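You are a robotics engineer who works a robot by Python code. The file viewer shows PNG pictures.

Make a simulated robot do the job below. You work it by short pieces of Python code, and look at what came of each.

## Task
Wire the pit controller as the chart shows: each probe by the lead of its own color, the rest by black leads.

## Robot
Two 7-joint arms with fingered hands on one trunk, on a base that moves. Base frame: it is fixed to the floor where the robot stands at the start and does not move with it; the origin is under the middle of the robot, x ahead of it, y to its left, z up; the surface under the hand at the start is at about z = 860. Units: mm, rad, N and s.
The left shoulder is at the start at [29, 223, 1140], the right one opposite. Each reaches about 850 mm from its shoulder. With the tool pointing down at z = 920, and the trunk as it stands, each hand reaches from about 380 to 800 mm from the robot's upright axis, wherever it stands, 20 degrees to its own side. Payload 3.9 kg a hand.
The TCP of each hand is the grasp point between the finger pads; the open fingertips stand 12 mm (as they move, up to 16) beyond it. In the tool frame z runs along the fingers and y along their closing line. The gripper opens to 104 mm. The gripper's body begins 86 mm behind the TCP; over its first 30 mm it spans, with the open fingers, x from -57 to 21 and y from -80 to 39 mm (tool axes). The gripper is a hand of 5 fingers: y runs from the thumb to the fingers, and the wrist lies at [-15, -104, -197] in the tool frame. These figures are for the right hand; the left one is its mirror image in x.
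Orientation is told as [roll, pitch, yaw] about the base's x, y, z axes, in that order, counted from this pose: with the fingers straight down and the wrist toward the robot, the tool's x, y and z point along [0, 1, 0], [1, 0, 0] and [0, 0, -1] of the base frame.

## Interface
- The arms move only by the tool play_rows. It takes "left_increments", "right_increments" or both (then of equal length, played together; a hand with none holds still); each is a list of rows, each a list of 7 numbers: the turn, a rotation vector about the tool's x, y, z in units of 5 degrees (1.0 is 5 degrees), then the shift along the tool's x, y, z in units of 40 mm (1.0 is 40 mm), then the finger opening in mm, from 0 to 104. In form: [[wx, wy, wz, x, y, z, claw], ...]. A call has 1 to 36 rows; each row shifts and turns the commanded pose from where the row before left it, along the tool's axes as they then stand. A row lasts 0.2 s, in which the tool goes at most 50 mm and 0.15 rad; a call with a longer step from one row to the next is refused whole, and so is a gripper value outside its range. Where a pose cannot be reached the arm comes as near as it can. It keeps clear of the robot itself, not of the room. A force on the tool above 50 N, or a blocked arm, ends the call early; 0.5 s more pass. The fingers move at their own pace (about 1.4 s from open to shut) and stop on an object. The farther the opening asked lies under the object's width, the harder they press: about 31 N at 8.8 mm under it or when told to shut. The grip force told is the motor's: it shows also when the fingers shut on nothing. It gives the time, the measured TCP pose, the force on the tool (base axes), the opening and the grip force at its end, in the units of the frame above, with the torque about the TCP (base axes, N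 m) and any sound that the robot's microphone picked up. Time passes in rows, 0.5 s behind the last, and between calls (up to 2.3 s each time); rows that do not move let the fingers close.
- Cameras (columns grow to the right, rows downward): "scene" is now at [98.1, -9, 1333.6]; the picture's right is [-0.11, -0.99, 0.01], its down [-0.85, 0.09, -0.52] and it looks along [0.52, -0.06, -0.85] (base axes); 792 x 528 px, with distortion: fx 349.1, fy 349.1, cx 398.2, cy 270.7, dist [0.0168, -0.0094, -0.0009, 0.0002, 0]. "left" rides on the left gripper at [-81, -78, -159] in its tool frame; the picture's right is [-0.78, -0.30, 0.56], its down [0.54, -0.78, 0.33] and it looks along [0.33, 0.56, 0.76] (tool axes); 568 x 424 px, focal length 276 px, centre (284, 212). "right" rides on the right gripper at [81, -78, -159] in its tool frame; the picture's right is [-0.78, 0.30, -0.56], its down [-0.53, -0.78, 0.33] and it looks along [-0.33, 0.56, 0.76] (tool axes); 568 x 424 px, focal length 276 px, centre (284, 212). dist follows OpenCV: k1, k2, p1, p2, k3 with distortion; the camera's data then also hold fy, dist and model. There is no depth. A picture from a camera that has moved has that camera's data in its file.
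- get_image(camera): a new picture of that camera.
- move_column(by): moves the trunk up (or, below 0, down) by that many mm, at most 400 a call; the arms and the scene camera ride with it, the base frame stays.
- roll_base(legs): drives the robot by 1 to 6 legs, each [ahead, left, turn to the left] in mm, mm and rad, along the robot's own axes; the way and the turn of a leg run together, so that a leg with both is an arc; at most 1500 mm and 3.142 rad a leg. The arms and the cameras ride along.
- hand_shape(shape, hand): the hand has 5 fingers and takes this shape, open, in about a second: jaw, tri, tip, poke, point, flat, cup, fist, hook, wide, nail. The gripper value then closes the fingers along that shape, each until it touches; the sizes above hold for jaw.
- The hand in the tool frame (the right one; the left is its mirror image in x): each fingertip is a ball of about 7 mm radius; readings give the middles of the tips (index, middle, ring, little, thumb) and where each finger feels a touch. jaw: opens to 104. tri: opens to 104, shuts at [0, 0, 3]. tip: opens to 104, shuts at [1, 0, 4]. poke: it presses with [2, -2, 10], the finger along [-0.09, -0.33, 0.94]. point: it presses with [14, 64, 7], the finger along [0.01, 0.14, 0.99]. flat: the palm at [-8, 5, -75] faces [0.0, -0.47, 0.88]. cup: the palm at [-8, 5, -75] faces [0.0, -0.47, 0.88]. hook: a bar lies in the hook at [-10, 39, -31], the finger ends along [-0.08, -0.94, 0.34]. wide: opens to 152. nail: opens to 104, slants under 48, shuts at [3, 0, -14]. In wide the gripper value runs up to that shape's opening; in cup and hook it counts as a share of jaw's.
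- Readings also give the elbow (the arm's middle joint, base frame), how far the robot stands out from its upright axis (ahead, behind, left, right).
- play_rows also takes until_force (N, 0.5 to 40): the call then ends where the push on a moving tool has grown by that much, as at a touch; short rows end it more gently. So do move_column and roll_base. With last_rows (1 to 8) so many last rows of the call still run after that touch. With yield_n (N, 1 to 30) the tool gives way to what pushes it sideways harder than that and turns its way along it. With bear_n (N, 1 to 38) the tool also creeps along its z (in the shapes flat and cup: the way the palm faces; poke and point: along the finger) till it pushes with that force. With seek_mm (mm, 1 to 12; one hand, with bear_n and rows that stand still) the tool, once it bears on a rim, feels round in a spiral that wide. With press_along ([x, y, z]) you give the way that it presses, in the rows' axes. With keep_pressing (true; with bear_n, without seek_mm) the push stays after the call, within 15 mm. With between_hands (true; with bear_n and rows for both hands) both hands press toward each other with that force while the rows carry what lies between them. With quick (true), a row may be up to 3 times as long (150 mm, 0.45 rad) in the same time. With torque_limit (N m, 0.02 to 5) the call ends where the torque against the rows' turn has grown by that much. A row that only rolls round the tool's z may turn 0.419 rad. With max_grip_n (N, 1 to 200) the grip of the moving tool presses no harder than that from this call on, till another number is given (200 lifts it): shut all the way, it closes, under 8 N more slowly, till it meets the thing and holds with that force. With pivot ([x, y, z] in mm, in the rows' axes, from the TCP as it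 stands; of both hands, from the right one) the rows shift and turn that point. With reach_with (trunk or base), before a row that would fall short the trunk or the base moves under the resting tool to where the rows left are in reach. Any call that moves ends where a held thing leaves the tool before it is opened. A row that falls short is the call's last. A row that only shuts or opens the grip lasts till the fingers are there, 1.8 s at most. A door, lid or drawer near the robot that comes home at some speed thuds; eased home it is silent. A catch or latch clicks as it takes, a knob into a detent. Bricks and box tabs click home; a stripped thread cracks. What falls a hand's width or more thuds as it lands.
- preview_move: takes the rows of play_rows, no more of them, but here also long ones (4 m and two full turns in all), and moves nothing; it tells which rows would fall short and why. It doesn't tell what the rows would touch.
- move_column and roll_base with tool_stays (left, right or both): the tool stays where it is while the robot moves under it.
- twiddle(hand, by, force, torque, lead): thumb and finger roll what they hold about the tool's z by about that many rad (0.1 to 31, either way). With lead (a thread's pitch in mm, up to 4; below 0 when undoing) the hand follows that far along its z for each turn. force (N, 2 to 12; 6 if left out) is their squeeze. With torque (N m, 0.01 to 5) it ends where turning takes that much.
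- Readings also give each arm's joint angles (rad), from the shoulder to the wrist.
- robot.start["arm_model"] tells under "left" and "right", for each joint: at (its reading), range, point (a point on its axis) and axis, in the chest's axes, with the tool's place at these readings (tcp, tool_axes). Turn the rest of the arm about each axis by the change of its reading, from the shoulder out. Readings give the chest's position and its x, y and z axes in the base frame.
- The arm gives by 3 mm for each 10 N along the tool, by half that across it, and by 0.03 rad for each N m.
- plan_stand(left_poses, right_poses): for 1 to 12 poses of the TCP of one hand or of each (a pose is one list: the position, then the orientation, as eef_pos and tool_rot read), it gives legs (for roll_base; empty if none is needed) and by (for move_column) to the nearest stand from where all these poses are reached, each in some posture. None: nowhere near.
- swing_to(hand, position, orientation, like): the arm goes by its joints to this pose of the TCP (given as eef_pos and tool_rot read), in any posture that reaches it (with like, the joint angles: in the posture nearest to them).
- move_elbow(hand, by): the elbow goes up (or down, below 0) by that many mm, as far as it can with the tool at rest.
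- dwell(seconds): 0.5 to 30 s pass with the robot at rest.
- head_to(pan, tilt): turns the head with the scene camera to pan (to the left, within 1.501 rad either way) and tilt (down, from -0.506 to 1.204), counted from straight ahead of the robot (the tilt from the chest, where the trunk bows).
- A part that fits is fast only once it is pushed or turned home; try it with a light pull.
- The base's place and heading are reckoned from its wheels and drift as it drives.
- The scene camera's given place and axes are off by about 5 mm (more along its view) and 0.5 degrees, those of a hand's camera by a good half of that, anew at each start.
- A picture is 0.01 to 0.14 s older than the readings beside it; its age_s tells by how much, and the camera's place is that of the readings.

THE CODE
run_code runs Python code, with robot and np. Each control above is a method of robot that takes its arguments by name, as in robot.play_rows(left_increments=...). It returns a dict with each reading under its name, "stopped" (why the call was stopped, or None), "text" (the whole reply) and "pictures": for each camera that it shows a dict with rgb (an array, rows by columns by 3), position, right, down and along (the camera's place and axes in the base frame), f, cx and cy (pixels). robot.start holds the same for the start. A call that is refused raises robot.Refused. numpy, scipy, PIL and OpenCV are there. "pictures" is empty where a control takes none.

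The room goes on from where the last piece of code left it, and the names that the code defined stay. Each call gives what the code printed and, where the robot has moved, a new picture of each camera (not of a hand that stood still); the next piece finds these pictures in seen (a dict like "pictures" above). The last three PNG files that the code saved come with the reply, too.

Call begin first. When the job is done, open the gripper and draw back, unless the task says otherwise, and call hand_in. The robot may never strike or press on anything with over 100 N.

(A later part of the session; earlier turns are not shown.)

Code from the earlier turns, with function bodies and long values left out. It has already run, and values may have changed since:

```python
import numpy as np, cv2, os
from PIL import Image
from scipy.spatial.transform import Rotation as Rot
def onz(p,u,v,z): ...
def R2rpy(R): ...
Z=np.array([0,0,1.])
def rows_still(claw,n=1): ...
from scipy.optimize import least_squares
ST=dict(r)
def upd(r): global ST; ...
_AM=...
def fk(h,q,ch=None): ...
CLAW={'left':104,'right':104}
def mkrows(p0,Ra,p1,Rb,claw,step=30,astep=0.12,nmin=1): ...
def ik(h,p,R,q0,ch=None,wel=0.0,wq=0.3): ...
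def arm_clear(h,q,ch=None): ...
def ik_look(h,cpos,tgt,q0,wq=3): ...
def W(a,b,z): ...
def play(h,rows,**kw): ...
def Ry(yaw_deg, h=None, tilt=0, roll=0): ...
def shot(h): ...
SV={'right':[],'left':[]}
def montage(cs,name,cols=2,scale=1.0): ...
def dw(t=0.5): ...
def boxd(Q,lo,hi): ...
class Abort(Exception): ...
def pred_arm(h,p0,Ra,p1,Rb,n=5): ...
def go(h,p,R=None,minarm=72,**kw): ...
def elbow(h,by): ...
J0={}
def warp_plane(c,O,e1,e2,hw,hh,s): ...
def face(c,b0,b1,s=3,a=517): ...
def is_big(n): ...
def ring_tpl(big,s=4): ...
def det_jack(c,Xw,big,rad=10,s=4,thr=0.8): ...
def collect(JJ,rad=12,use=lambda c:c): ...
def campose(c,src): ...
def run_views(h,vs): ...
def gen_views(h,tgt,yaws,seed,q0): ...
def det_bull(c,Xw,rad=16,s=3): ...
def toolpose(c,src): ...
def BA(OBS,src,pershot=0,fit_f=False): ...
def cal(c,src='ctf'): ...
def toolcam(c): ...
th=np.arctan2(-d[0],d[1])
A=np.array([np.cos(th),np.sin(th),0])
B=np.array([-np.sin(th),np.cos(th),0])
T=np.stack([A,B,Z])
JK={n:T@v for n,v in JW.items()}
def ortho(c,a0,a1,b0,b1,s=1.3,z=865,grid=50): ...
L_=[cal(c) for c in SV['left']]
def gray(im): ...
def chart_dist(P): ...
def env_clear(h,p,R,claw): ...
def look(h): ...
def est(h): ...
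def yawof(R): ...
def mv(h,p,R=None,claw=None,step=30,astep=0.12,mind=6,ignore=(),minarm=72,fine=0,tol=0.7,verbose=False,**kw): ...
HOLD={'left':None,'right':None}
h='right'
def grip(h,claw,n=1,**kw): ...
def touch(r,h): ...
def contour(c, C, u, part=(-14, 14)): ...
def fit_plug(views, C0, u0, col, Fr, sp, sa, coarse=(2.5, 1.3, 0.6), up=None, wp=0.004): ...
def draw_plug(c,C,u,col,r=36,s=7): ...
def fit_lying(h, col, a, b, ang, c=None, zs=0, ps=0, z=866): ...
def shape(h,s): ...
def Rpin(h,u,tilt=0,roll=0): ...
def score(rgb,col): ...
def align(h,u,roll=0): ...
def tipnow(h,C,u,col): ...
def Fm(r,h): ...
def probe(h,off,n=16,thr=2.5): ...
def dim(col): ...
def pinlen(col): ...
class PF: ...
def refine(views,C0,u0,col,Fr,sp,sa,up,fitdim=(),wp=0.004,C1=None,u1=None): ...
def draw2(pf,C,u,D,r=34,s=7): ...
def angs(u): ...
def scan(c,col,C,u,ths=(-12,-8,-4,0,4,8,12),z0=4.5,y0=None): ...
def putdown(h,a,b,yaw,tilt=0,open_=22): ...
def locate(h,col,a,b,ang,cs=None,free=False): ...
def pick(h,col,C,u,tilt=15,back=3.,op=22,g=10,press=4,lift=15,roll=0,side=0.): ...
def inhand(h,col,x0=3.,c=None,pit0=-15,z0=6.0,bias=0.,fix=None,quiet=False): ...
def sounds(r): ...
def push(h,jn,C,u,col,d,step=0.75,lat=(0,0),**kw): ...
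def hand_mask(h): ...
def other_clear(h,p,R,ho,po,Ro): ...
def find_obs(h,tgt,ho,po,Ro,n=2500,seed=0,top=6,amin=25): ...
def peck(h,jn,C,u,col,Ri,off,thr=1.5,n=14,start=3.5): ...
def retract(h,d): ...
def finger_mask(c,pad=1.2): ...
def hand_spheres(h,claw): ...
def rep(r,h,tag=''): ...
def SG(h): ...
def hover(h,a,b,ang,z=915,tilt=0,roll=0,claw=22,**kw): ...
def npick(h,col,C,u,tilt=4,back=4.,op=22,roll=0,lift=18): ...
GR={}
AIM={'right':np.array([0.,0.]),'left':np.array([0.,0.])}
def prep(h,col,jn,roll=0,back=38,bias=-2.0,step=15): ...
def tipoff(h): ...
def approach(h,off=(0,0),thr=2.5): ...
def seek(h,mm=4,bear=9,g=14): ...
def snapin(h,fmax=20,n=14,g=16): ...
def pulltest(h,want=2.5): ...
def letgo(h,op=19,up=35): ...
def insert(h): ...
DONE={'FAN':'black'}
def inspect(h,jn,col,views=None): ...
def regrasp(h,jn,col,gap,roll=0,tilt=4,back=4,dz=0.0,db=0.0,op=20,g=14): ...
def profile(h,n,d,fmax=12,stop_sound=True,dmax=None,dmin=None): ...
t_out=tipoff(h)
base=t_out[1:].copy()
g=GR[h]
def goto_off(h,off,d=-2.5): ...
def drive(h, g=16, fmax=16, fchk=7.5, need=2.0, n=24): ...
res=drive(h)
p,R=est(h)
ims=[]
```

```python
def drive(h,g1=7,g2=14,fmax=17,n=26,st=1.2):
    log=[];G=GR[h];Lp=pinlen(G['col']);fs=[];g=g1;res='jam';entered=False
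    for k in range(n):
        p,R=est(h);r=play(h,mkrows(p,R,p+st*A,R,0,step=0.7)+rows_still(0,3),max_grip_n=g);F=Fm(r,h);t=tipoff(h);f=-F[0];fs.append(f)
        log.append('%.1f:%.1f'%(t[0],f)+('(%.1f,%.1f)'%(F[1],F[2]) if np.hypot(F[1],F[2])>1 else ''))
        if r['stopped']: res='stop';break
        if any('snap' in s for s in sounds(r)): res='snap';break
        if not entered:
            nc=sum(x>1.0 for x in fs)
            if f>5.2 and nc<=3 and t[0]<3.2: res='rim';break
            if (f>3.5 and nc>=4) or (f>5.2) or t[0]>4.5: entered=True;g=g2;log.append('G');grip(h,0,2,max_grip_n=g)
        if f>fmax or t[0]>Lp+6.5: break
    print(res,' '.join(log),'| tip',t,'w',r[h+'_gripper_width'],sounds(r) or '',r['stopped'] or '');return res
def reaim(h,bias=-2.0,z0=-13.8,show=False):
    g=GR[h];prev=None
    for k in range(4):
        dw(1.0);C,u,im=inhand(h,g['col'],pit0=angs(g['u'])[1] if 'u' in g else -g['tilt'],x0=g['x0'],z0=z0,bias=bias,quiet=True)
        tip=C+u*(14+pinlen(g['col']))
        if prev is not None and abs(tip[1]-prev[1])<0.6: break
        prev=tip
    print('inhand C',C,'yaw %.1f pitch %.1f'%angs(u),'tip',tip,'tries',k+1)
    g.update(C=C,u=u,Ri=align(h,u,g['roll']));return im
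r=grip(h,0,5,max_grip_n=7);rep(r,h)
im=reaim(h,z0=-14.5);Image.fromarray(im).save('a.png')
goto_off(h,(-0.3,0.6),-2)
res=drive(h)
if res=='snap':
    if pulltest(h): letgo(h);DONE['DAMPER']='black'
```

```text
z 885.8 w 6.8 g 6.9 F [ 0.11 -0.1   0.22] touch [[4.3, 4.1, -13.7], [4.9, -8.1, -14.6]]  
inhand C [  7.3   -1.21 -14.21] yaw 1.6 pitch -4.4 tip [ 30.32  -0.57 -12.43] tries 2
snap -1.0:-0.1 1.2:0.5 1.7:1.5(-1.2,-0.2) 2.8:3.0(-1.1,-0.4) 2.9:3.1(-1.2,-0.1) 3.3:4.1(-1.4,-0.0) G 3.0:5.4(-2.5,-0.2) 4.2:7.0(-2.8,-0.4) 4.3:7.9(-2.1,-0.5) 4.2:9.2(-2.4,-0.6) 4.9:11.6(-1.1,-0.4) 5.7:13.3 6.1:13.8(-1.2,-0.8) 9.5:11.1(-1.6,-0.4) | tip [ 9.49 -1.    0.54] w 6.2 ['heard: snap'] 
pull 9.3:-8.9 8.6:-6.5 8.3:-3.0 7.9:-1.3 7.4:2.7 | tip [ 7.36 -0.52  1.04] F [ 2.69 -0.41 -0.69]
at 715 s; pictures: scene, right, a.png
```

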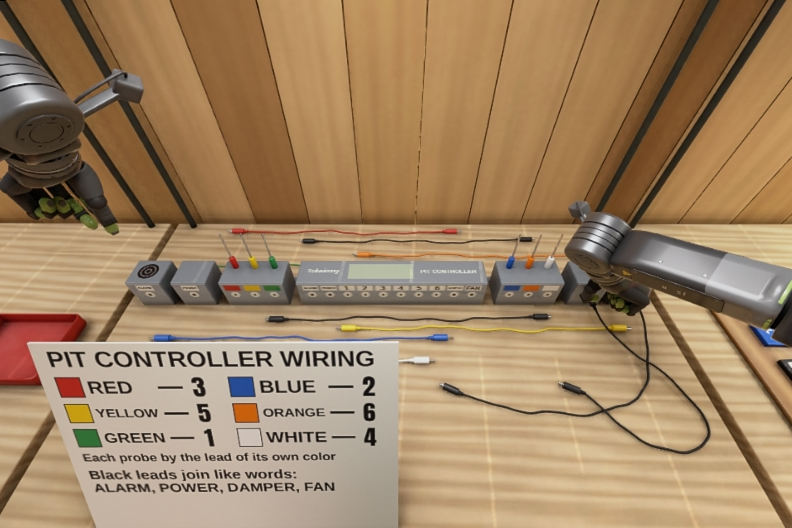

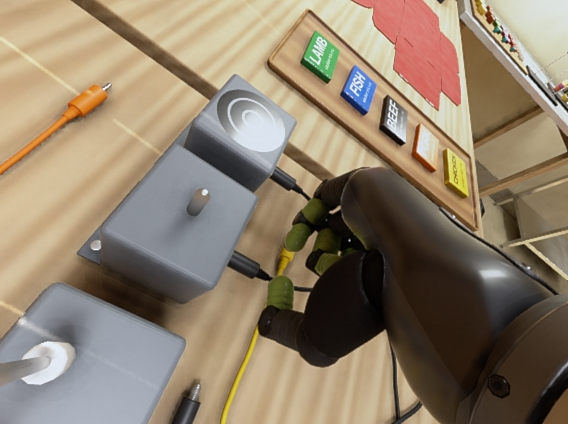

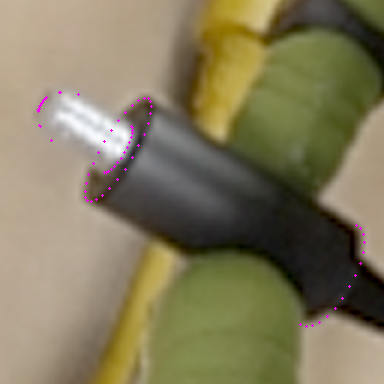

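```python
AIM['right']=np.array([-1.1,0.5])
Cs,us,ims=inspect(h,'DAMPER','black',views=[(W(455,-296-60,940),Ry(-30,h,0))])
sc=shot('scene');a_,b_=T@onz(sc,573,388,866),T@onz(sc,561,383,866);an=np.degrees(np.arctan2(*(b_-a_)[1::-1]));print(a_,an)
r=hover(h,a_[0],a_[1],an,z=925)
C,u,im2=locate(h,'black',a_[0],a_[1],an);montage(ims+im2,'a.png')
```

```text
DAMPER front face at [-0.05 -0.35  0.99] yaw 0.6 pitch -0.3 q 0.46
[ 324.69 -205.9   866.  ] 62.93664870310789
plug [ 329.35 -211.62  866.  ] ang 64.8 pitch 0.0 q 0.40
 refined [ 329.54 -211.51  866.  ] ang 64.6 pitch 0.0 q 0.32
at 720 s; pictures: scene, right, a.png
```

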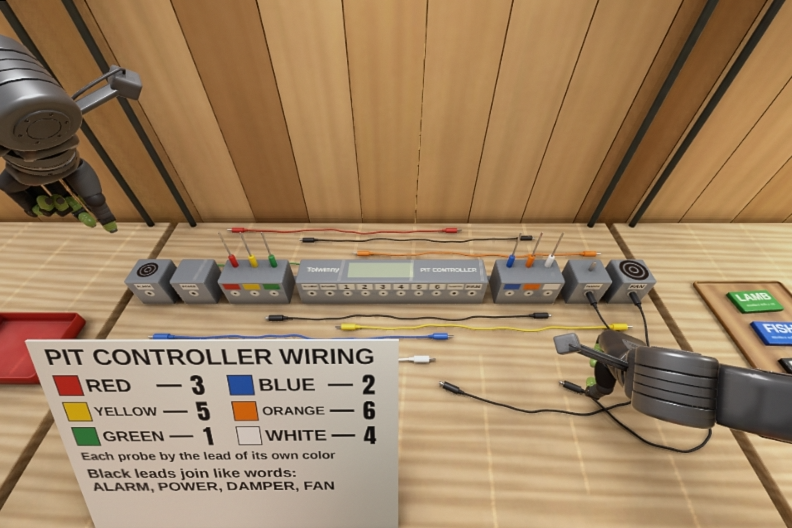

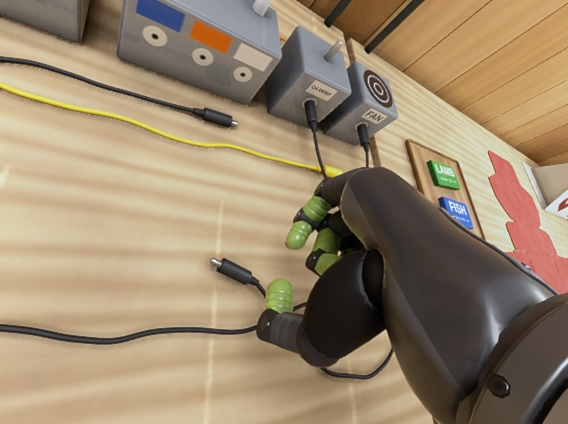

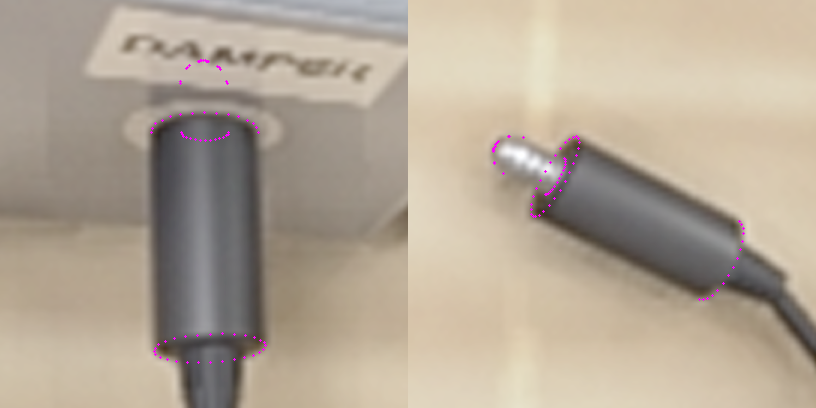

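```python
def drive(h,g1=7,g2=14,fmax=17,n=30,st=1.2):
    log=[];G=GR[h];Lp=pinlen(G['col']);fs=[];g=g1;res='jam';entered=False;lat=np.zeros(3)
    for k in range(n):
        p,R=est(h);r=play(h,mkrows(p,R,p+st*A+T.T@lat,R,0,step=0.7)+rows_still(0,3),max_grip_n=g);F=Fm(r,h);t=tipoff(h);f=-F[0];fs.append(f)
        log.append('%.1f:%.1f'%(t[0],f)+('(%.1f,%.1f)'%(F[1],F[2]) if np.hypot(F[1],F[2])>1 else ''))
        lat=np.r_[0,np.where(abs(F[1:])>0.7,np.clip(0.35*F[1:],-.6,.6),0)]
        if r['stopped']: res='stop';break
        if any('snap' in s for s in sounds(r)): res='snap';break
        if not entered:
            nc=sum(x>1.0 for x in fs)
            if f>5.2 and nc<=3 and t[0]<3.2: res='rim';break
            if (f>3.5 and nc>=4) or (f>5.2) or t[0]>4.5: entered=True;g=g2;log.append('G');grip(h,0,2,max_grip_n=g)
        if f>fmax or t[0]>Lp+6.5: break
    print(res,' '.join(log),'| tip',t,'F',F,'w',r[h+'_gripper_width'],sounds(r) or '',r['stopped'] or '');return res
def prep(h,col,jn,roll=0,back=38,step=15,dz=8):
    g=GR[h];R=Ry(-90*SG(h),h,0,roll);R=Rot.from_rotvec(B*np.radians(-g['tilt'])).as_matrix()@R
    tipg=np.array([SG(h)*(g['x0']+14+pinlen(col)),-1.5,-13.3+np.radians(g['tilt'])*27])
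    r=mv(h,W(*JK[jn])-back*A+dz*Z-R@tipg,R,step=step,astep=0.1)
    g.update(roll=roll,jn=jn,col=col);return reaim(h,z0=-13.3)
OFFS=[(0,0),(0,1.8),(-1.6,0),(1.6,0),(0,-1.8),(-1.5,2.5),(1.5,2.5),(0,3.5)]
def insert(h,offs=OFFS[:5],op=19):
    for i,off in enumerate(offs):
        if i and i%2==0:
            p,R=est(h);mv(h,p-30*A,R,step=10,mind=-3);reaim(h,z0=-13.3)
        goto_off(h,AIM[h]+off,-2.5);print('try',off,tipoff(h))
        res=drive(h)
        if res!='rim': break
        retract(h,7)
    if res!='snap': print('NOT SEATED',res);return False
    if not pulltest(h): print('PULL FAILED');return False
    letgo(h,op);DONE[GR[h]['jn']]=GR[h]['col'];print('SEATED',GR[h]['jn'],GR[h].get('seat'));return True
ims=npick(h,'black',C,u)
r=mv(h,W(400,-90,905),Ry(-55,h,4),step=15)
ims.append(prep(h,'black','cDAMPER',roll=10));montage(ims,'a.png',3)
insert(h)
```

```text
Traceback (most recent call last):
  File "code74", line 33, in <module>
    ims=npick(h,'black',C,u)
  File "code62", line 13, in npick
    mv(h,pg,Rg,claw=op,fine=2,step=10,mind=1,ignore=('table',))
    ~~^^^^^^^^^^^^^^^^^^^^^^^^^^^^^^^^^^^^^^^^^^^^^^^^^^^^^^^^^
  File "code32", line 48, in mv
    if 'every row is in reach' not in pv['text']: raise Abort(pv['text'][:400])
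                                                  ^^^^^^^^^^^^^^^^^^^^^^^^^^^^^
Abort: right hand would fall short: row 5, 7 (row 5: joint 5 at its end (1 is at the shoulder); short by 9.0 mm and 0.017 rad; another posture of the arm reaches the last pose; with reach_with the robot looks for a place from which the rows are in reach)
right fingertips at the last pose, as now bent (base frame): [[250.0, -325.0, 876.0], [225.0, -319.0, 909.0], [211.0, -329.0, 915.0], [202.0, -336.0, 92
at 720 s; pictures: scene
```

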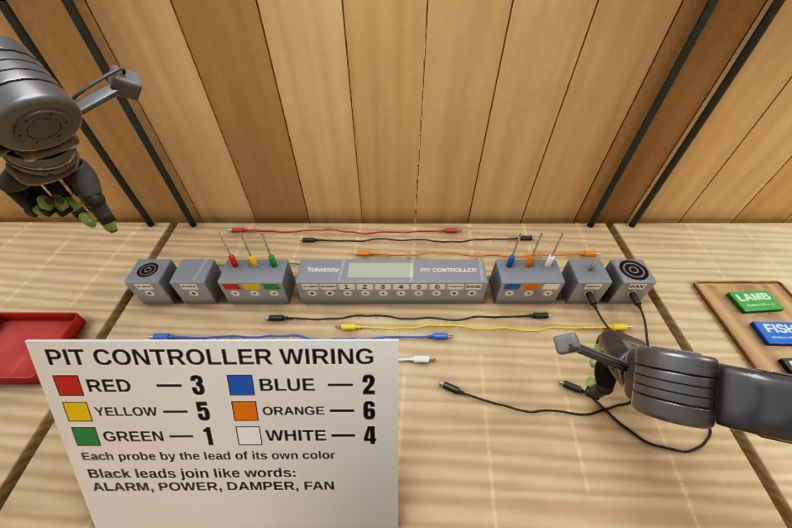

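```python
def margin(h,q):
    m=_AM[h]['rng'];return np.min(np.minimum(q-m[:,0],m[:,1]-q))
def nullspace(h,p,R,q0=None,n=14,dq=0.15):
    q0=np.array(ST[h+'_joint angles'] if q0 is None else q0);m=_AM[h];out=[]
    def sol(q,j3):
        def f(x):
            pp,RR,pts=fk(h,x);return np.r_[pp-p,300*Rot.from_matrix(RR.T@R).as_rotvec(),100*(x[2]-j3)]
        s=least_squares(f,q,max_nfev=40);return s.x,np.linalg.norm(s.fun)
    qc,e=sol(q0,q0[2])
    for sgn in (1,-1):
        q=qc.copy()
        for k in range(0 if sgn>0 else 1,n):
            q,e=sol(q,q0[2]+sgn*k*dq)
            if e<1: out.append((q.copy(),margin(h,q),arm_clear(h,q),T@fk(h,q)[2][3]))
            else: break
    return sorted(out,key=lambda o:o[0][2])
Rg=Rpin(h,u,4);pg=C.copy();pg[2]=852
print(ST['right_joint angles'])
for o in nullspace(h,pg,Rg,n=8,dq=0.2):print(o[0],'%.2f %.0f'%o[1:3],o[3])
```

```text
[1.222, 1.363, -1.836, 2.398, -2.758, 1.316, -1.339]
[ 1.86  0.34 -3.24  2.21 -3.15  1.02  0.1 ] -0.67 298 [ 306.01 -225.97 1337.28]
[ 1.85  0.67 -3.04  2.21 -3.08  1.02 -0.31] -0.47 298 [ 256.59 -315.83 1322.63]
[ 1.78  0.92 -2.84  2.21 -3.04  1.05 -0.62] -0.27 298 [ 207.13 -368.58 1294.09]
[ 1.66  1.07 -2.64  2.21 -3.01  1.07 -0.82] -0.15 298 [ 170.11 -394.49 1267.68]
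[ 1.51  1.16 -2.44  2.21 -3.    1.08 -0.96] -0.13 298 [ 143.91 -407.16 1246.86]
[ 1.35  1.22 -2.24  2.21 -2.99  1.1  -1.06] -0.13 298 [ 124.56 -413.69 1230.44]
[ 1.18  1.26 -2.04  2.21 -2.98  1.11 -1.14] -0.12 298 [ 109.27 -417.16 1216.84]
[ 1.01  1.28 -1.84  2.21 -2.98  1.12 -1.2 ] -0.12 298 [  96.33 -418.92 1204.89]
[ 0.83  1.28 -1.64  2.21 -2.98  1.13 -1.26] -0.11 298 [  84.61 -419.56 1193.71]
[ 0.65  1.28 -1.44  2.21 -2.97  1.14 -1.32] -0.11 298 [  73.31 -419.27 1182.59]
[ 0.48  1.27 -1.24  2.21 -2.97  1.15 -1.38] -0.11 298 [  61.7  -418.01 1170.81]
[ 0.3   1.25 -1.04  2.21 -2.97  1.16 -1.45] -0.11 298 [  49.01 -415.45 1157.5 ]
[ 0.14  1.2  -0.84  2.21 -2.97  1.17 -1.53] -0.11 298 [  34.28 -410.77 1141.41]
[-0.02  1.13 -0.64  2.21 -2.97  1.19 -1.64] -0.11 298 [  16.16 -402.14 1120.54]
[-0.16  1.02 -0.44  2.21 -2.98  1.21 -1.79] -0.11 298 [  -7.01 -385.37 1091.73]
at 720 s; pictures: none, as the robot has not moved
```

```python
def column(by,stays='both'):
    r=upd(robot.move_column(by=by,tool_stays=stays) if stays else robot.move_column(by=by))
    print('column',r['stopped'],r['chest position'],'clear L %.0f R %.0f'%(arm_clear('left',r['left_joint angles']),arm_clear('right',r['right_joint angles'])),r['right_joint angles'],r['left_joint angles']);return r
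print(arm_clear('left',ST['left_joint angles']))
column(-100)
C,u,im2=locate(h,'black',329.5,-211.5,64.6)
ims=npick(h,'black',C,u,tilt=2)
r=mv(h,W(400,-120,915),Ry(-55,h,4),step=15,verbose=True)
```

```text
203.16406785985745
column None [13.1, 113.2, 1215.6] clear L 179 R 292 [1.325, 1.438, -1.724, 2.498, -2.585, 1.395, -1.443] [1.969, 1.164, -1.613, 1.881, -1.997, 1.904, -1.534]
plug [ 328.17 -211.38  866.  ] ang 64.7 pitch 0.0 q 0.40
 refined [ 328.48 -211.14  866.  ] ang 64.6 pitch 0.0 q 0.37
touch z 852.9 w 22.4 g 0.0 F [ 0.29 -0.53 -0.2 ] touch [] stopped in row 8 (right hand): the force on the tool changed 
shut z 853.4 w 9.8 g 6.3 F [ 1.13 -0.51  2.41] touch [[4.9, 7.2, -13.2], [3.2, -6.8, -15.4]]  
lift z 871.1 w 7.2 g 6.2 F [0.11 0.13 0.04] touch [[3.7, 4.7, -13.7], [2.7, -6.9, -15.1]]  
axis z in tool at pick -12.4
inhand C [  6.82  -1.33 -12.99] yaw -0.5 pitch -3.4 (raw -3.4) tip [ 29.88  -1.54 -11.6 ] scan [0.46 0.43 0.4  0.4  0.44 0.52 0.63]
flat raw pitch -2.6 (true -2.0)
stop None | T [ 403.28 -119.24  913.3 ] rpy [0.068, 0.002, -1.302] F [ 0.9   0.74 -0.2 ] w 7.2 g 5.8 q [1.311, 0.815, -1.639, 2.169, -2.395, 1.857, -0.836]
  >> ['right_touch: [[3.3, 4.5, -14.0], -, -, -, [3.4, -7.9, -15.2]]']
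   err [ 1.92  1.17 -1.11] [-0.02  0.14 -0.2 ] clear 160
at 733 s; pictures: scene, right
```

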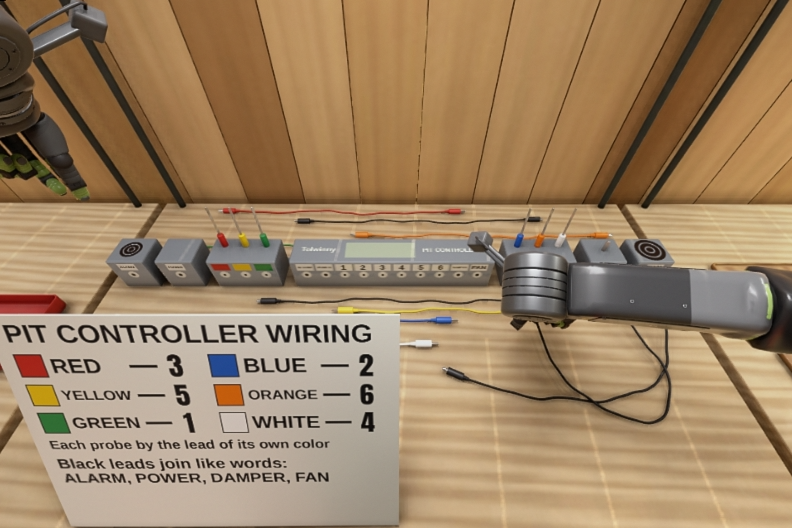

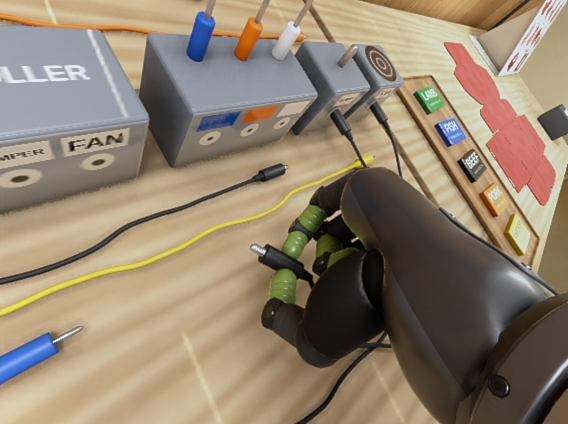

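```python
column(58)
im=prep(h,'black','cDAMPER',roll=10);Image.fromarray(im).save('a.png');print(ST['right_joint angles'],arm_clear(h,ST['right_joint angles']))
insert(h)
```

```text
column None [11.5, 114.2, 1270.5] clear L 201 R 160 [1.22, 0.785, -1.721, 2.077, -2.506, 1.754, -0.801] [1.85, 1.192, -1.663, 1.927, -2.063, 1.801, -1.457]
inhand C [  6.78  -1.76 -13.01] yaw -3.3 pitch -2.2 tip [ 29.82  -3.07 -12.12] tries 2
[1.251, 0.375, -1.66, 1.555, -2.065, 1.792, -0.353] 154.84362701514277
try (0, 0) [-1.59 -1.51  0.84]
snap -1.0:0.2 0.7:0.8 1.5:2.3 2.6:3.3 2.6:3.2 3.4:5.3 G 4.8:6.3 4.9:7.2 5.2:9.1 6.0:10.9 6.2:11.2 7.0:13.4 9.9:10.6(0.9,0.5) | tip [ 9.95 -1.14  2.02] F [-10.59   0.94   0.47] w 5.9 ['heard: snap'] 
pull 9.5:-8.2 9.8:-4.9 9.4:-1.8 8.0:1.9 7.6:4.6 | tip [ 7.58 -1.18  1.44] F [ 4.59  2.37 -0.79] 
SEATED cDAMPER (array([ 7.99, -0.89,  1.69]), array([ 1.9 ,  1.56, -0.39]))
at 767 s; pictures: scene, right, a.png
```

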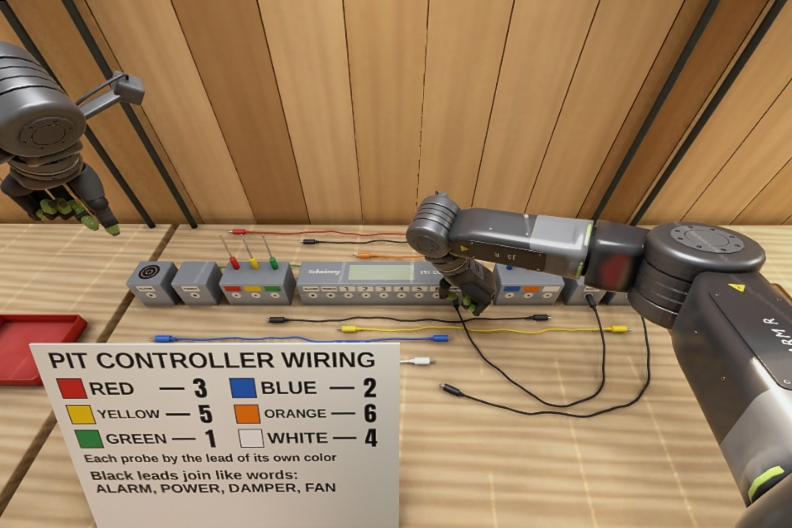

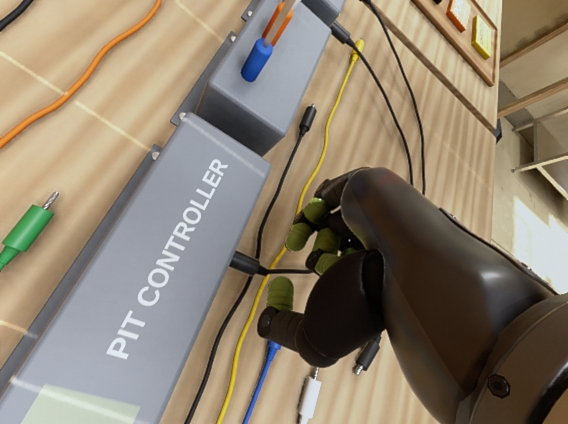

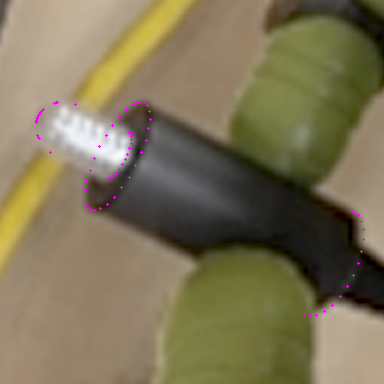

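```python
r=mv(h,W(420,-120,960),Ry(-60,h,0))
c=look(h);sc=shot('scene');a_,b_=T@onz(sc,451,389,866),T@onz(sc,440,384,866);an=np.degrees(np.arctan2(*(b_-a_)[1::-1]));print(a_,an)
u=np.cos(np.radians(an))*A+np.sin(np.radians(an))*B
def check(h,p,R,claw=22):
    e=env_clear(h,p,R,claw);q,er=ik(h,p,R,ST[h+'_joint angles'],wq=1)
    print({k:round(v) for k,v in e.items() if v<40},'q',q,'err %.1f margin %.2f arm %.0f'%(er,margin(h,q),arm_clear(h,q)))
for z in (852,925): check(h,W(a_[0],a_[1],z)-7*u,Rpin(h,u,2))
montage([L_[0]['rgb'],SV['left'][-4]['rgb']],'a.png')
```

```text
[326.07  13.04 866.  ] 63.465378431875756
{'chart': 10, 'table': 0} q [ 1.28  0.41 -2.15  2.12 -2.66  1.64 -0.68] err 0.0 margin 0.20 arm 72
{'chart': -18} q [ 1.42  0.45 -2.05  2.28 -2.5   1.73 -0.71] err 0.0 margin 0.23 arm 82
at 769 s; pictures: scene, right, a.png
```

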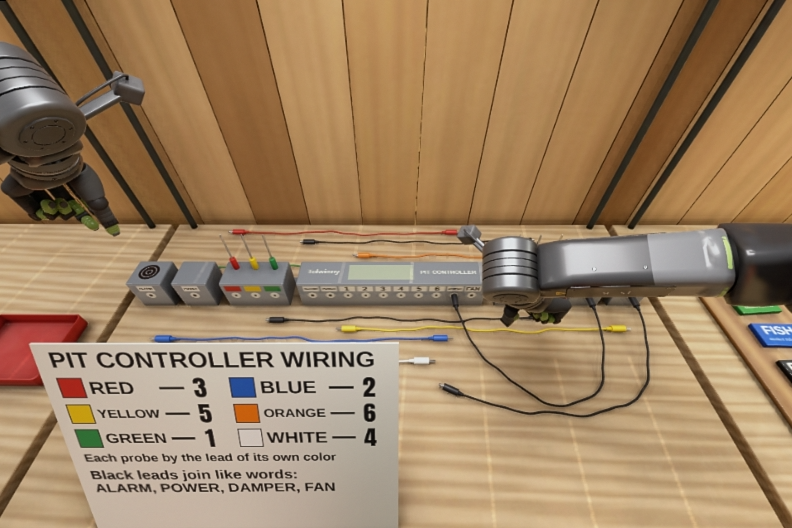

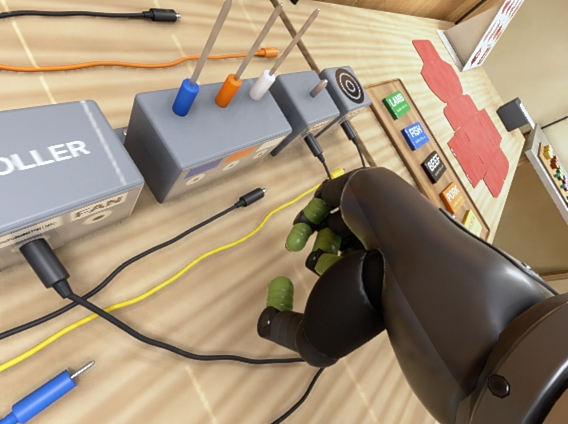

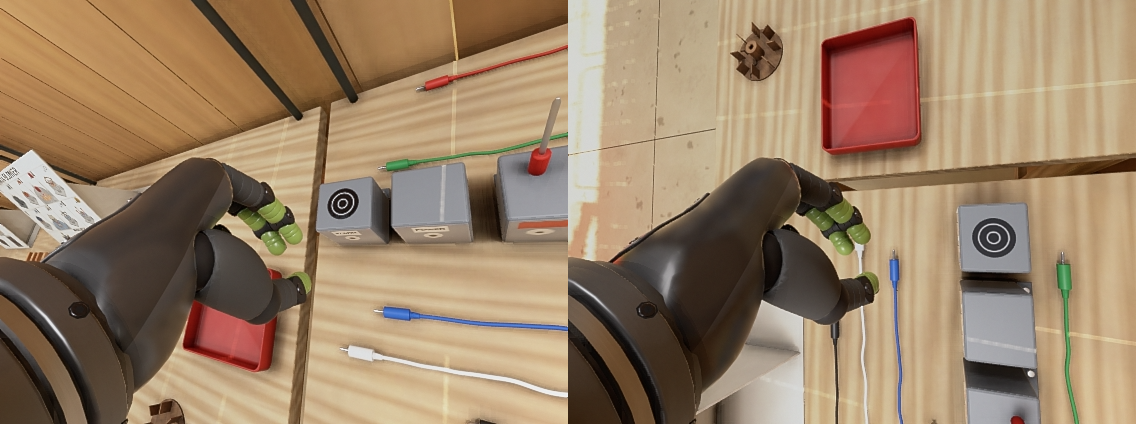

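```python
def grab(h,col,C,u,flip=False,op=22,back=0.,g=6,lift=18,roll=0,tilt=0,ignore=(),mind=1,appr=35):
    # plain pick for carrying (nail or tip shape)
    nail=ST[h+'_shape']=='nail';pin=np.array([2.8*SG(h),-0.7,-14.3]) if nail else np.array([0,-0.3,3.3])
    Rg=Rpin(h,-u if flip else u,tilt,roll);tgt=C-back*u;pg=tgt-Rg@pin;pg[2]+=13 if nail else 15
    p,R=est(h)
    if np.linalg.norm((p-pg)[:2])>8 or Rot.from_matrix(R.T@Rg).magnitude()>0.1: mv(h,np.r_[pg[:2],max(min(p[2],pg[2]+appr),pg[2]+12)],Rg,claw=op,mind=mind,ignore=ignore)
    mv(h,pg,Rg,claw=op,fine=2,step=10,mind=mind,ignore=('table',)+tuple(ignore))
    p,R=est(h);r=play(h,mkrows(p,R,p-18*Z,R,op,step=2),until_force=2.0);rep(r,h,'touch')
    CLAW[h]=0;dn=[float(x) for x in Rg.T@(-Z)]
    r=play(h,rows_still(0,3),bear_n=2.5 if nail else 1.0,press_along=dn,max_grip_n=g);rep(r,h,'shut');HOLD[h]=col
    p,R=est(h);r=play(h,mkrows(p,R,p+lift*Z,R,0,step=6)+rows_still(0,2));rep(r,h,'lift');return r
def lay(h,a,b,R,op=22,up=50,step=15,**kw):
    z=852.5 if ST[h+'_shape']=='nail' else 872.5
    mv(h,W(a,b,z+13),R,step=step,ignore=('table',),**kw)
    p,R=est(h);r=play(h,mkrows(p,R,p-17*Z,R,CLAW[h],step=2.5),until_force=2.0)
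    r=grip(h,op,2);HOLD[h]=None
    p,R=est(h);mv(h,p+up*Z,R,step=12,**kw)
u0=u;an0=an
r=mv(h,W(350,-40,950),Ry(-140,h));r=hover(h,a_[0],a_[1],an0-180,z=915)
C,u,ims=locate(h,'black',a_[0],a_[1],an0);montage(ims,'a.png',1)
check(h,W(250,-110,852),Ry(-260,h))
```

```text
plug [327.2    8.74 866.  ] ang 65.6 pitch 0.0 q 0.26
 refined [327.35   8.61 866.  ] ang 63.8 pitch 0.0 q 0.16
{'table': 0} q [ 1.21  1.19 -1.97  2.02 -1.31  0.64  1.85] err 0.0 margin 0.49 arm 289
at 774 s; pictures: scene, right, a.png
```

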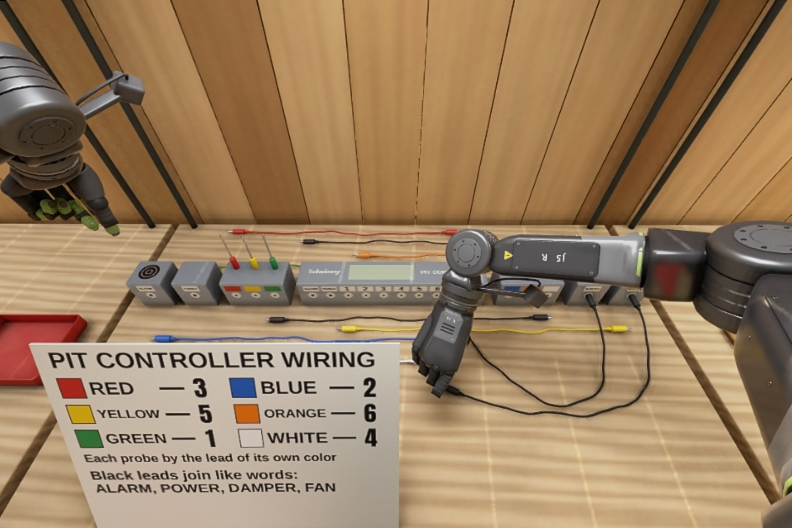

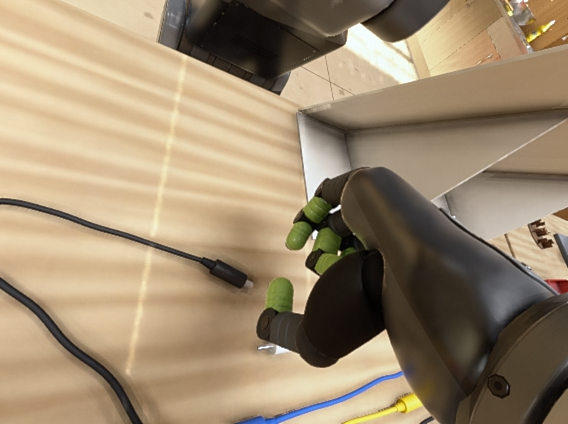

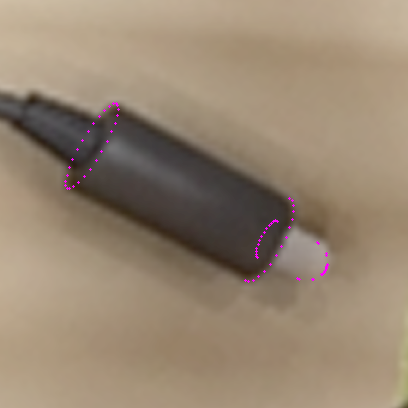

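```python
_cd=chart_dist
def chart_dist(P):
    Q=P@T.T;db=np.maximum(0,np.maximum(175-Q[:,1],Q[:,1]-470))
    inside=(Q[:,2]<1125)&(Q[:,0]>120+(Q[:,2]-860)*0.596)
    d2=np.where(inside,np.hypot(db,np.maximum(0,Q[:,0]-290)),1e9)
    return np.minimum(_cd(P),d2)
grab(h,'black',C,u,flip=True,back=0,lift=14)
r=mv(h,W(280,-80,880),Ry(-230,h),step=12)
lay(h,255,-125,Ry(-255,h))
r=mv(h,W(300,-160,960),Ry(-180,h));r=hover(h,258,-130,15,z=925)
C,u,ims=locate(h,'black',258,-127,15);montage(ims,'a.png',1)
check(h,C-14*Z-7*u,Rpin(h,u,2))
```

```text
touch z 854.2 w 22.9 g 0.1 F [0.31 0.32 1.2 ] touch [[6.2, 14.1, -7.1]] stopped in row 8 (right hand): the force on the tool changed 
shut z 854.2 w 7.9 g 5.8 F [-1.19 -0.37  2.44] touch [[5.2, 6.9, -11.8], [3.0, -6.9, -14.8]]  
lift z 865.2 w 7.5 g 5.9 F [ 0.01 -0.15  0.09] touch [[3.1, 5.3, -14.5], [3.0, -7.6, -15.6]]  
plug [ 249.96 -123.25  866.  ] ang 29.3 pitch 0.0 q 0.41
 refined [ 249.77 -123.4   866.  ] ang 29.0 pitch 0.0 q 0.37
{'table': 0} q [ 1.41  0.56 -2.45  2.32 -2.47  1.69  0.01] err 0.0 margin 0.11 arm 159
at 798 s; pictures: scene, right, a.png
```

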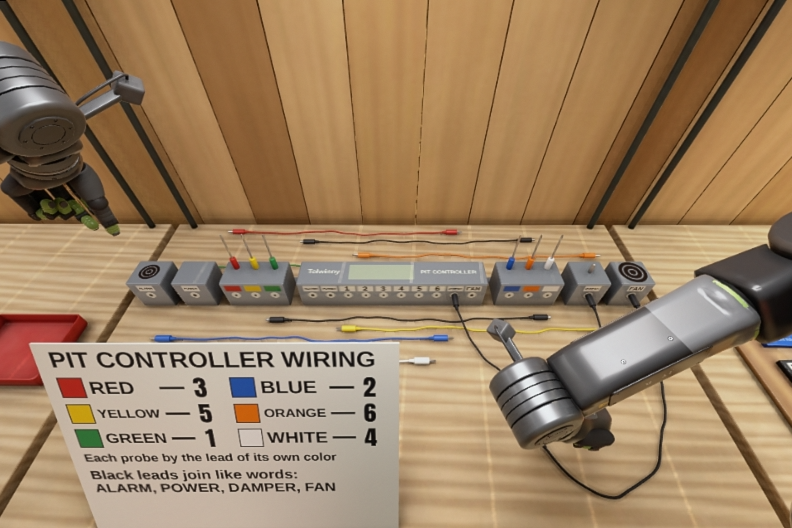

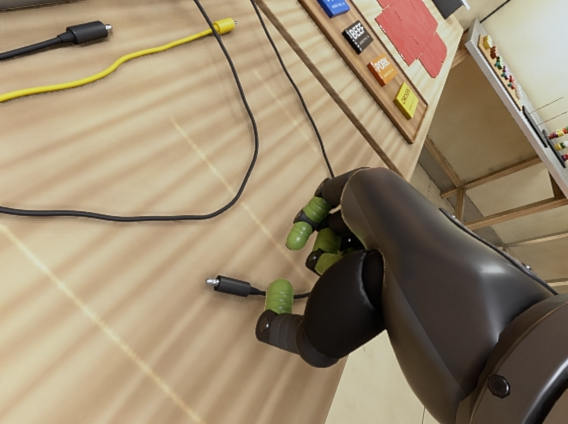

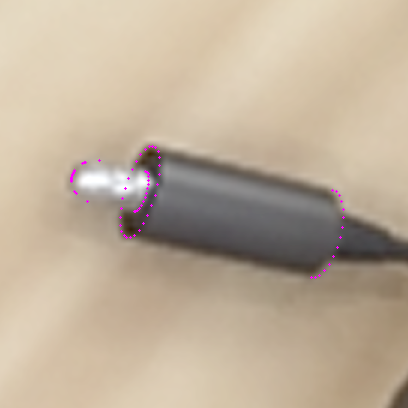

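```python
_ec=env_clear
def env_clear(h,p,R,claw):
    d=_ec(h,p,R,claw);S=hand_spheres(h,claw);Q=(p+S[:,:3]@R.T)@T.T;m=1e9
    for jn in DONE:
        if h in GR and GR[h].get('jn')==jn and HOLD[h]: continue
        m=min(m,(boxd(Q,[482,JK[jn][1],900.3],[516,JK[jn][1],900.3])-6-S[:,3]).min())
    d['plugs']=m;return d
for rl in (15,20,24,28):
    R=Ry(-90,h,2,rl);print(rl,[round(env_clear(h,W(*JK['cFAN'])-18*A-R@np.array([3,-1.2,-13.5]),R,w)['plugs'],1) for w in (10,19)])
ims=npick(h,'black',C,u,tilt=3)
r=mv(h,W(330,-110,925),Ry(-70,h,4,10),step=15)
ims.append(prep(h,'black','cFAN',roll=23));montage(ims,'a.png',3);print(ST['right_joint angles'],arm_clear(h,ST['right_joint angles']))
insert(h)
```

```text
15 [np.float64(-1.0), np.float64(-1.1)]
20 [np.float64(2.0), np.float64(2.1)]
24 [np.float64(4.4), np.float64(4.6)]
28 [np.float64(6.7), np.float64(7.0)]
touch z 853.3 w 21.7 g 0.0 F [0.73 0.04 1.7 ] touch [[6.3, 13.9, -6.0]] stopped in row 8 (right hand): the force on the tool changed 
shut z 852.5 w 10.8 g 5.8 F [0.17 0.15 2.35] touch [[4.9, 10.2, -9.7], [1.1, -8.2, -13.7]]  
lift z 869.2 w 7.6 g 6.6 F [-0.02  0.08 -0.03] touch [[4.8, 5.4, -13.8], [2.8, -7.1, -14.2]]  
axis z in tool at pick -12.4
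inhand C [  6.83  -1.3  -12.91] yaw -2.3 pitch -2.6 (raw -2.6) tip [ 29.89  -2.23 -11.88] scan [0.56 0.53 0.49 0.48 0.5  0.58 0.7 ]
flat raw pitch -1.8 (true -3.0)
inhand C [  6.85  -1.47 -12.85] yaw -2.8 pitch -2.7 tip [ 29.9   -2.58 -11.74] tries 2
[1.478, 0.562, -1.946, 1.684, -1.857, 1.367, -0.36] 194.69647658733078
try (0, 0) [-2.16 -0.89  0.67]
snap -0.4:-0.1 -0.5:0.6 0.4:2.2 1.0:3.3 2.8:4.8 3.2:5.2 G 3.8:5.6 4.5:6.9 5.3:8.3 5.8:10.1 6.5:10.8 6.9:12.3 9.9:10.0 | tip [ 9.92 -0.62  1.1 ] F [-9.98  0.11  0.36] w 6.6 ['heard: snap'] 
pull 9.0:-6.5 8.8:-3.5 8.4:-1.6 7.8:3.4 | tip [ 7.83 -0.24  1.29] F [ 3.37  0.65 -1.12] 
SEATED cFAN (array([ 8.4 , -0.49,  0.92]), array([-1.59,  1.49, -1.61]))
at 842 s; pictures: scene, right, a.png
```

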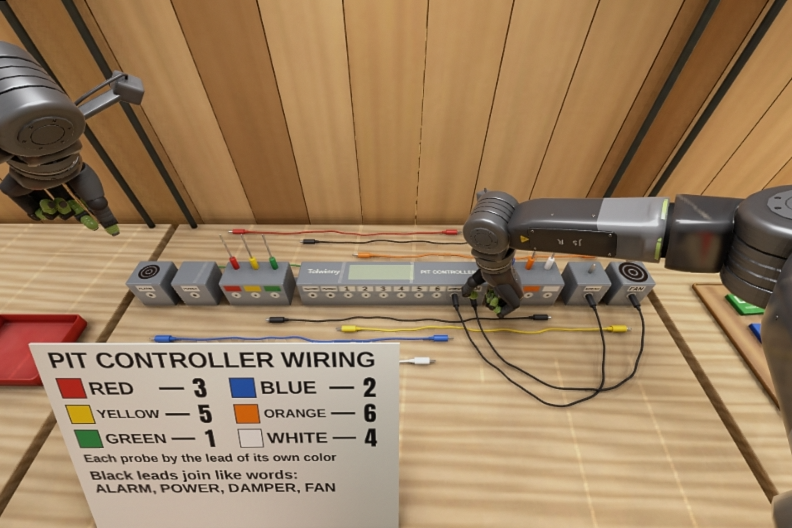

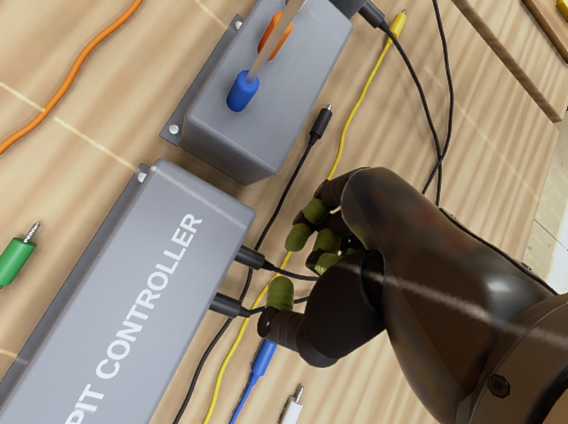

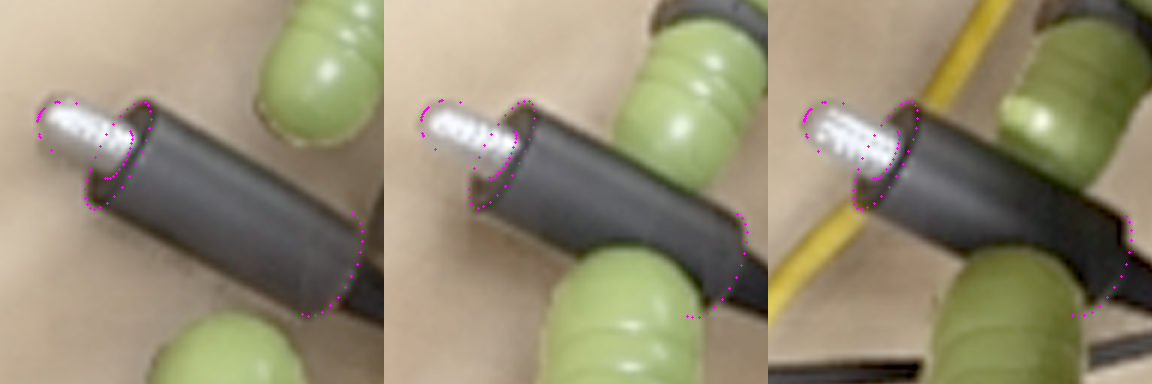

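```python
r=mv(h,W(400,-200,1020),Ry(-120,h))
r=mv(h,W(220,-380,1000),Ry(-200,h))
q,e=ik_look('right',W(100,-520,1080),W(-30,110,560),ST['right_joint angles'],wq=10);p,R,pts=fk(h,q);print(q,e,T@p,np.degrees(R2rpy(R)-[0,0,th]))
r=mv(h,p,R,verbose=True)
c=look(h)
im=warp_plane(c,W(50,0,950),A,-Z,300,330,1.3).copy()
for a in range(-250,351,50):
    for z in range(650,1281,50): cv2.circle(im,(int((a+250)*1.3),int((1280-z)*1.3)),3 if a==0 or z==850 else 1,(255,0,255),-1)
Image.fromarray(im).save('a.png')
```

```text
[ 1.72  1.88 -2.18  1.72 -1.14  1.73  0.6 ] 0.09731917511766786 [  99.72 -381.17  944.18] [ -5.01  -9.44 132.51]
stop None | T [  97.72 -379.74  944.1 ] rpy [-0.088, -0.158, 1.969] F [-0.46  0.69  0.1 ] w 19.0 g 0.3 q [1.639, 1.876, -2.119, 1.737, -1.127, 1.702, 0.586]
   err [-2.62  1.33 -0.53] [-0.34 -0.3  -0.08] clear 381
at 849 s; pictures: scene, right, a.png
```

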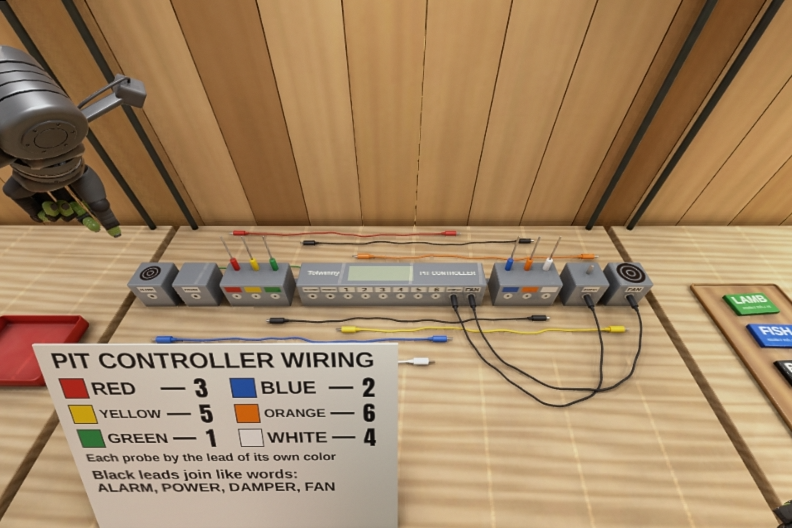

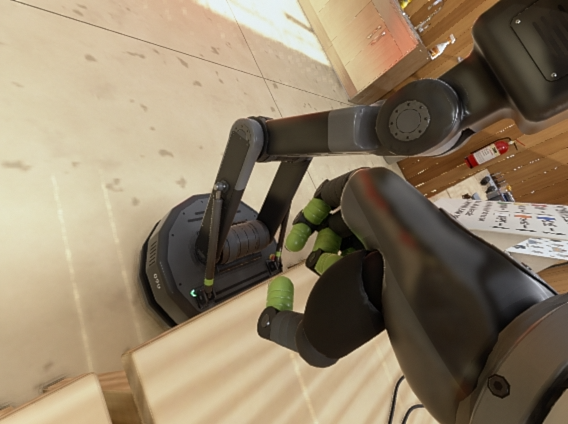

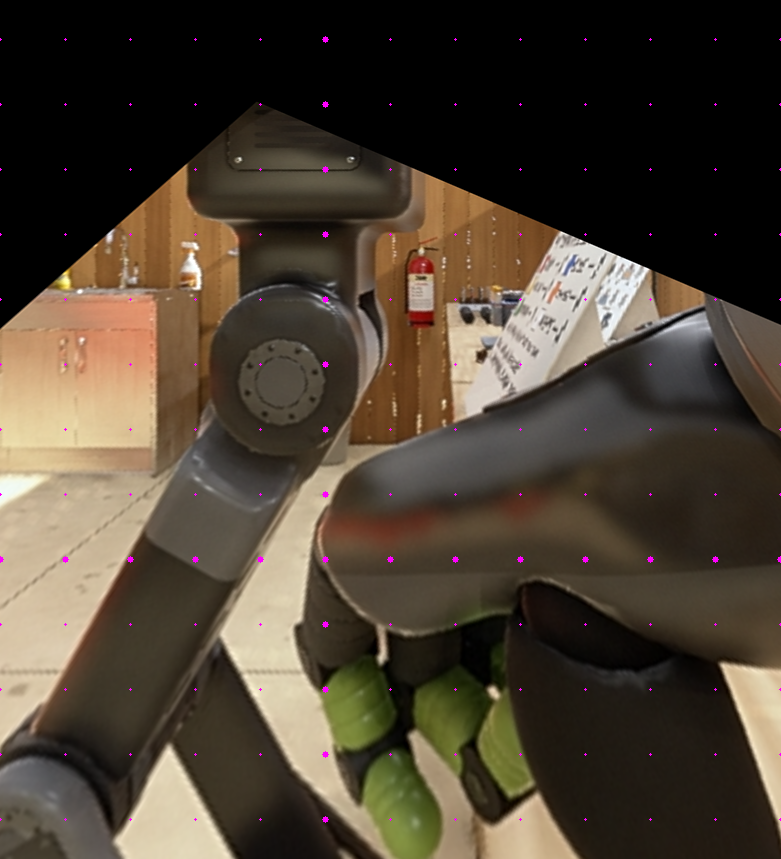

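```python
r=mv(h,W(220,-380,1000),Ry(-200,h));r=mv(h,W(340,-200,1030),Ry(-110,h))
r=mv('left',W(400,520,1150),Ry(45,'left'))
r=upd(robot.roll_base(legs=[[85,0,0]]));print(r['stopped'],r['robot x, y, heading'],T@np.array(r['chest position']),sounds(r))
REG=[]
for P_,R_1 in [(W(455,-240,960),Ry(-20,h,0)),(W(455,-215,940),Ry(-35,h,5)),(W(460,-20,950),Ry(-15,h,0)),(W(470,50,960),Ry(-25,h,0)),(W(460,10,945),Ry(-35,h,5))]:
    try: mv(h,P_,R_1);dw(0.5);REG.append(look(h));print(ST['right_joint angles'],round(arm_clear(h,ST['right_joint angles'])))
    except Abort as e: print(e)
r=mv(h,W(440,-200,1030),Ry(-70,h))
for P_,R_1 in [(W(470,620,1010),Ry(25,'left',0)),(W(470,530,1000),Ry(20,'left',0)),(W(470,450,990),Ry(20,'left',0)),(W(470,340,990),Ry(20,'left',0)),(W(470,260,980),Ry(20,'left',0))]:
    try: mv('left',P_,R_1);dw(0.5);REG.append(look('left'));print(ST['left_joint angles'],round(arm_clear('left',ST['left_joint angles'])))
    except Abort as e: print(e)
RO=[]
for i,c in enumerate(REG):
    o=[]
    for n in J0:
        if n in DONE: continue
        d=det_jack(c,W(*JK[n]),is_big(n),rad=10,thr=0.87)
        if d is not None: RO.append((i,n,d[0]));o.append('%s(%.1f,%.1f)'%(n,*(T@d[2]-JK[n])[1:]))
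    print(c['hand'],' '.join(o))
```

```text
None [113.4, 74.5, -0.355] [  57.13  110.55 1276.5 ] []
[1.778, 1.367, -2.234, 2.279, -2.557, 1.11, -1.557] 322
[1.665, 1.237, -2.201, 2.285, -2.615, 1.25, -1.138] 296
[1.531, 0.62, -2.016, 2.238, -2.499, 1.501, -1.086] 138
[1.484, 0.344, -1.89, 2.068, -2.328, 1.702, -0.913] 98
[1.431, 0.468, -1.915, 2.152, -2.414, 1.723, -0.73] 101
[1.672, 1.691, -1.869, 1.99, -2.196, 0.97, -2.169] 119
[1.607, 1.597, -1.868, 2.166, -2.321, 1.026, -1.965] 94
[1.534, 1.388, -1.88, 2.279, -2.475, 1.196, -1.646] 93
[1.491, 1.03, -1.848, 2.335, -2.487, 1.477, -1.339] 105
[1.424, 0.733, -1.808, 2.267, -2.478, 1.635, -1.161] 101
right blue(-0.7,1.4) orange(-0.4,1.3) white(-0.1,1.2)
right blue(-1.0,-0.7) orange(-1.1,-0.8) white(-1.1,-1.0)
right c6(-0.8,1.4) c5(-1.1,1.3) c4(-1.3,1.3) c3(-1.5,1.3)
right c6(-0.9,0.3) c5(-1.1,0.1) c4(-1.2,0.4) c3(-1.4,0.5) c2(-1.6,0.5)
right c6(-0.5,1.4) c5(-0.8,1.2) c4(-1.1,1.4) c3(-1.2,1.1)
left POWER(-1.4,4.1) ALARM(-2.8,3.6)
left yellow(-0.1,2.7) red(-0.6,2.6) POWER(-1.6,2.6)
left green(-0.0,3.0) yellow(-0.6,3.1) red(-1.0,3.1)
left c1(-0.1,2.9) cPOWER(-0.5,3.0) cALARM(-1.0,3.0) green(-1.8,3.2)
left c3(-0.6,3.9) c2(-1.1,3.8) c1(-1.7,3.9) cPOWER(-2.3,4.0) cALARM(-3.0,4.0)
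at 882 s; pictures: scene, right, left
```

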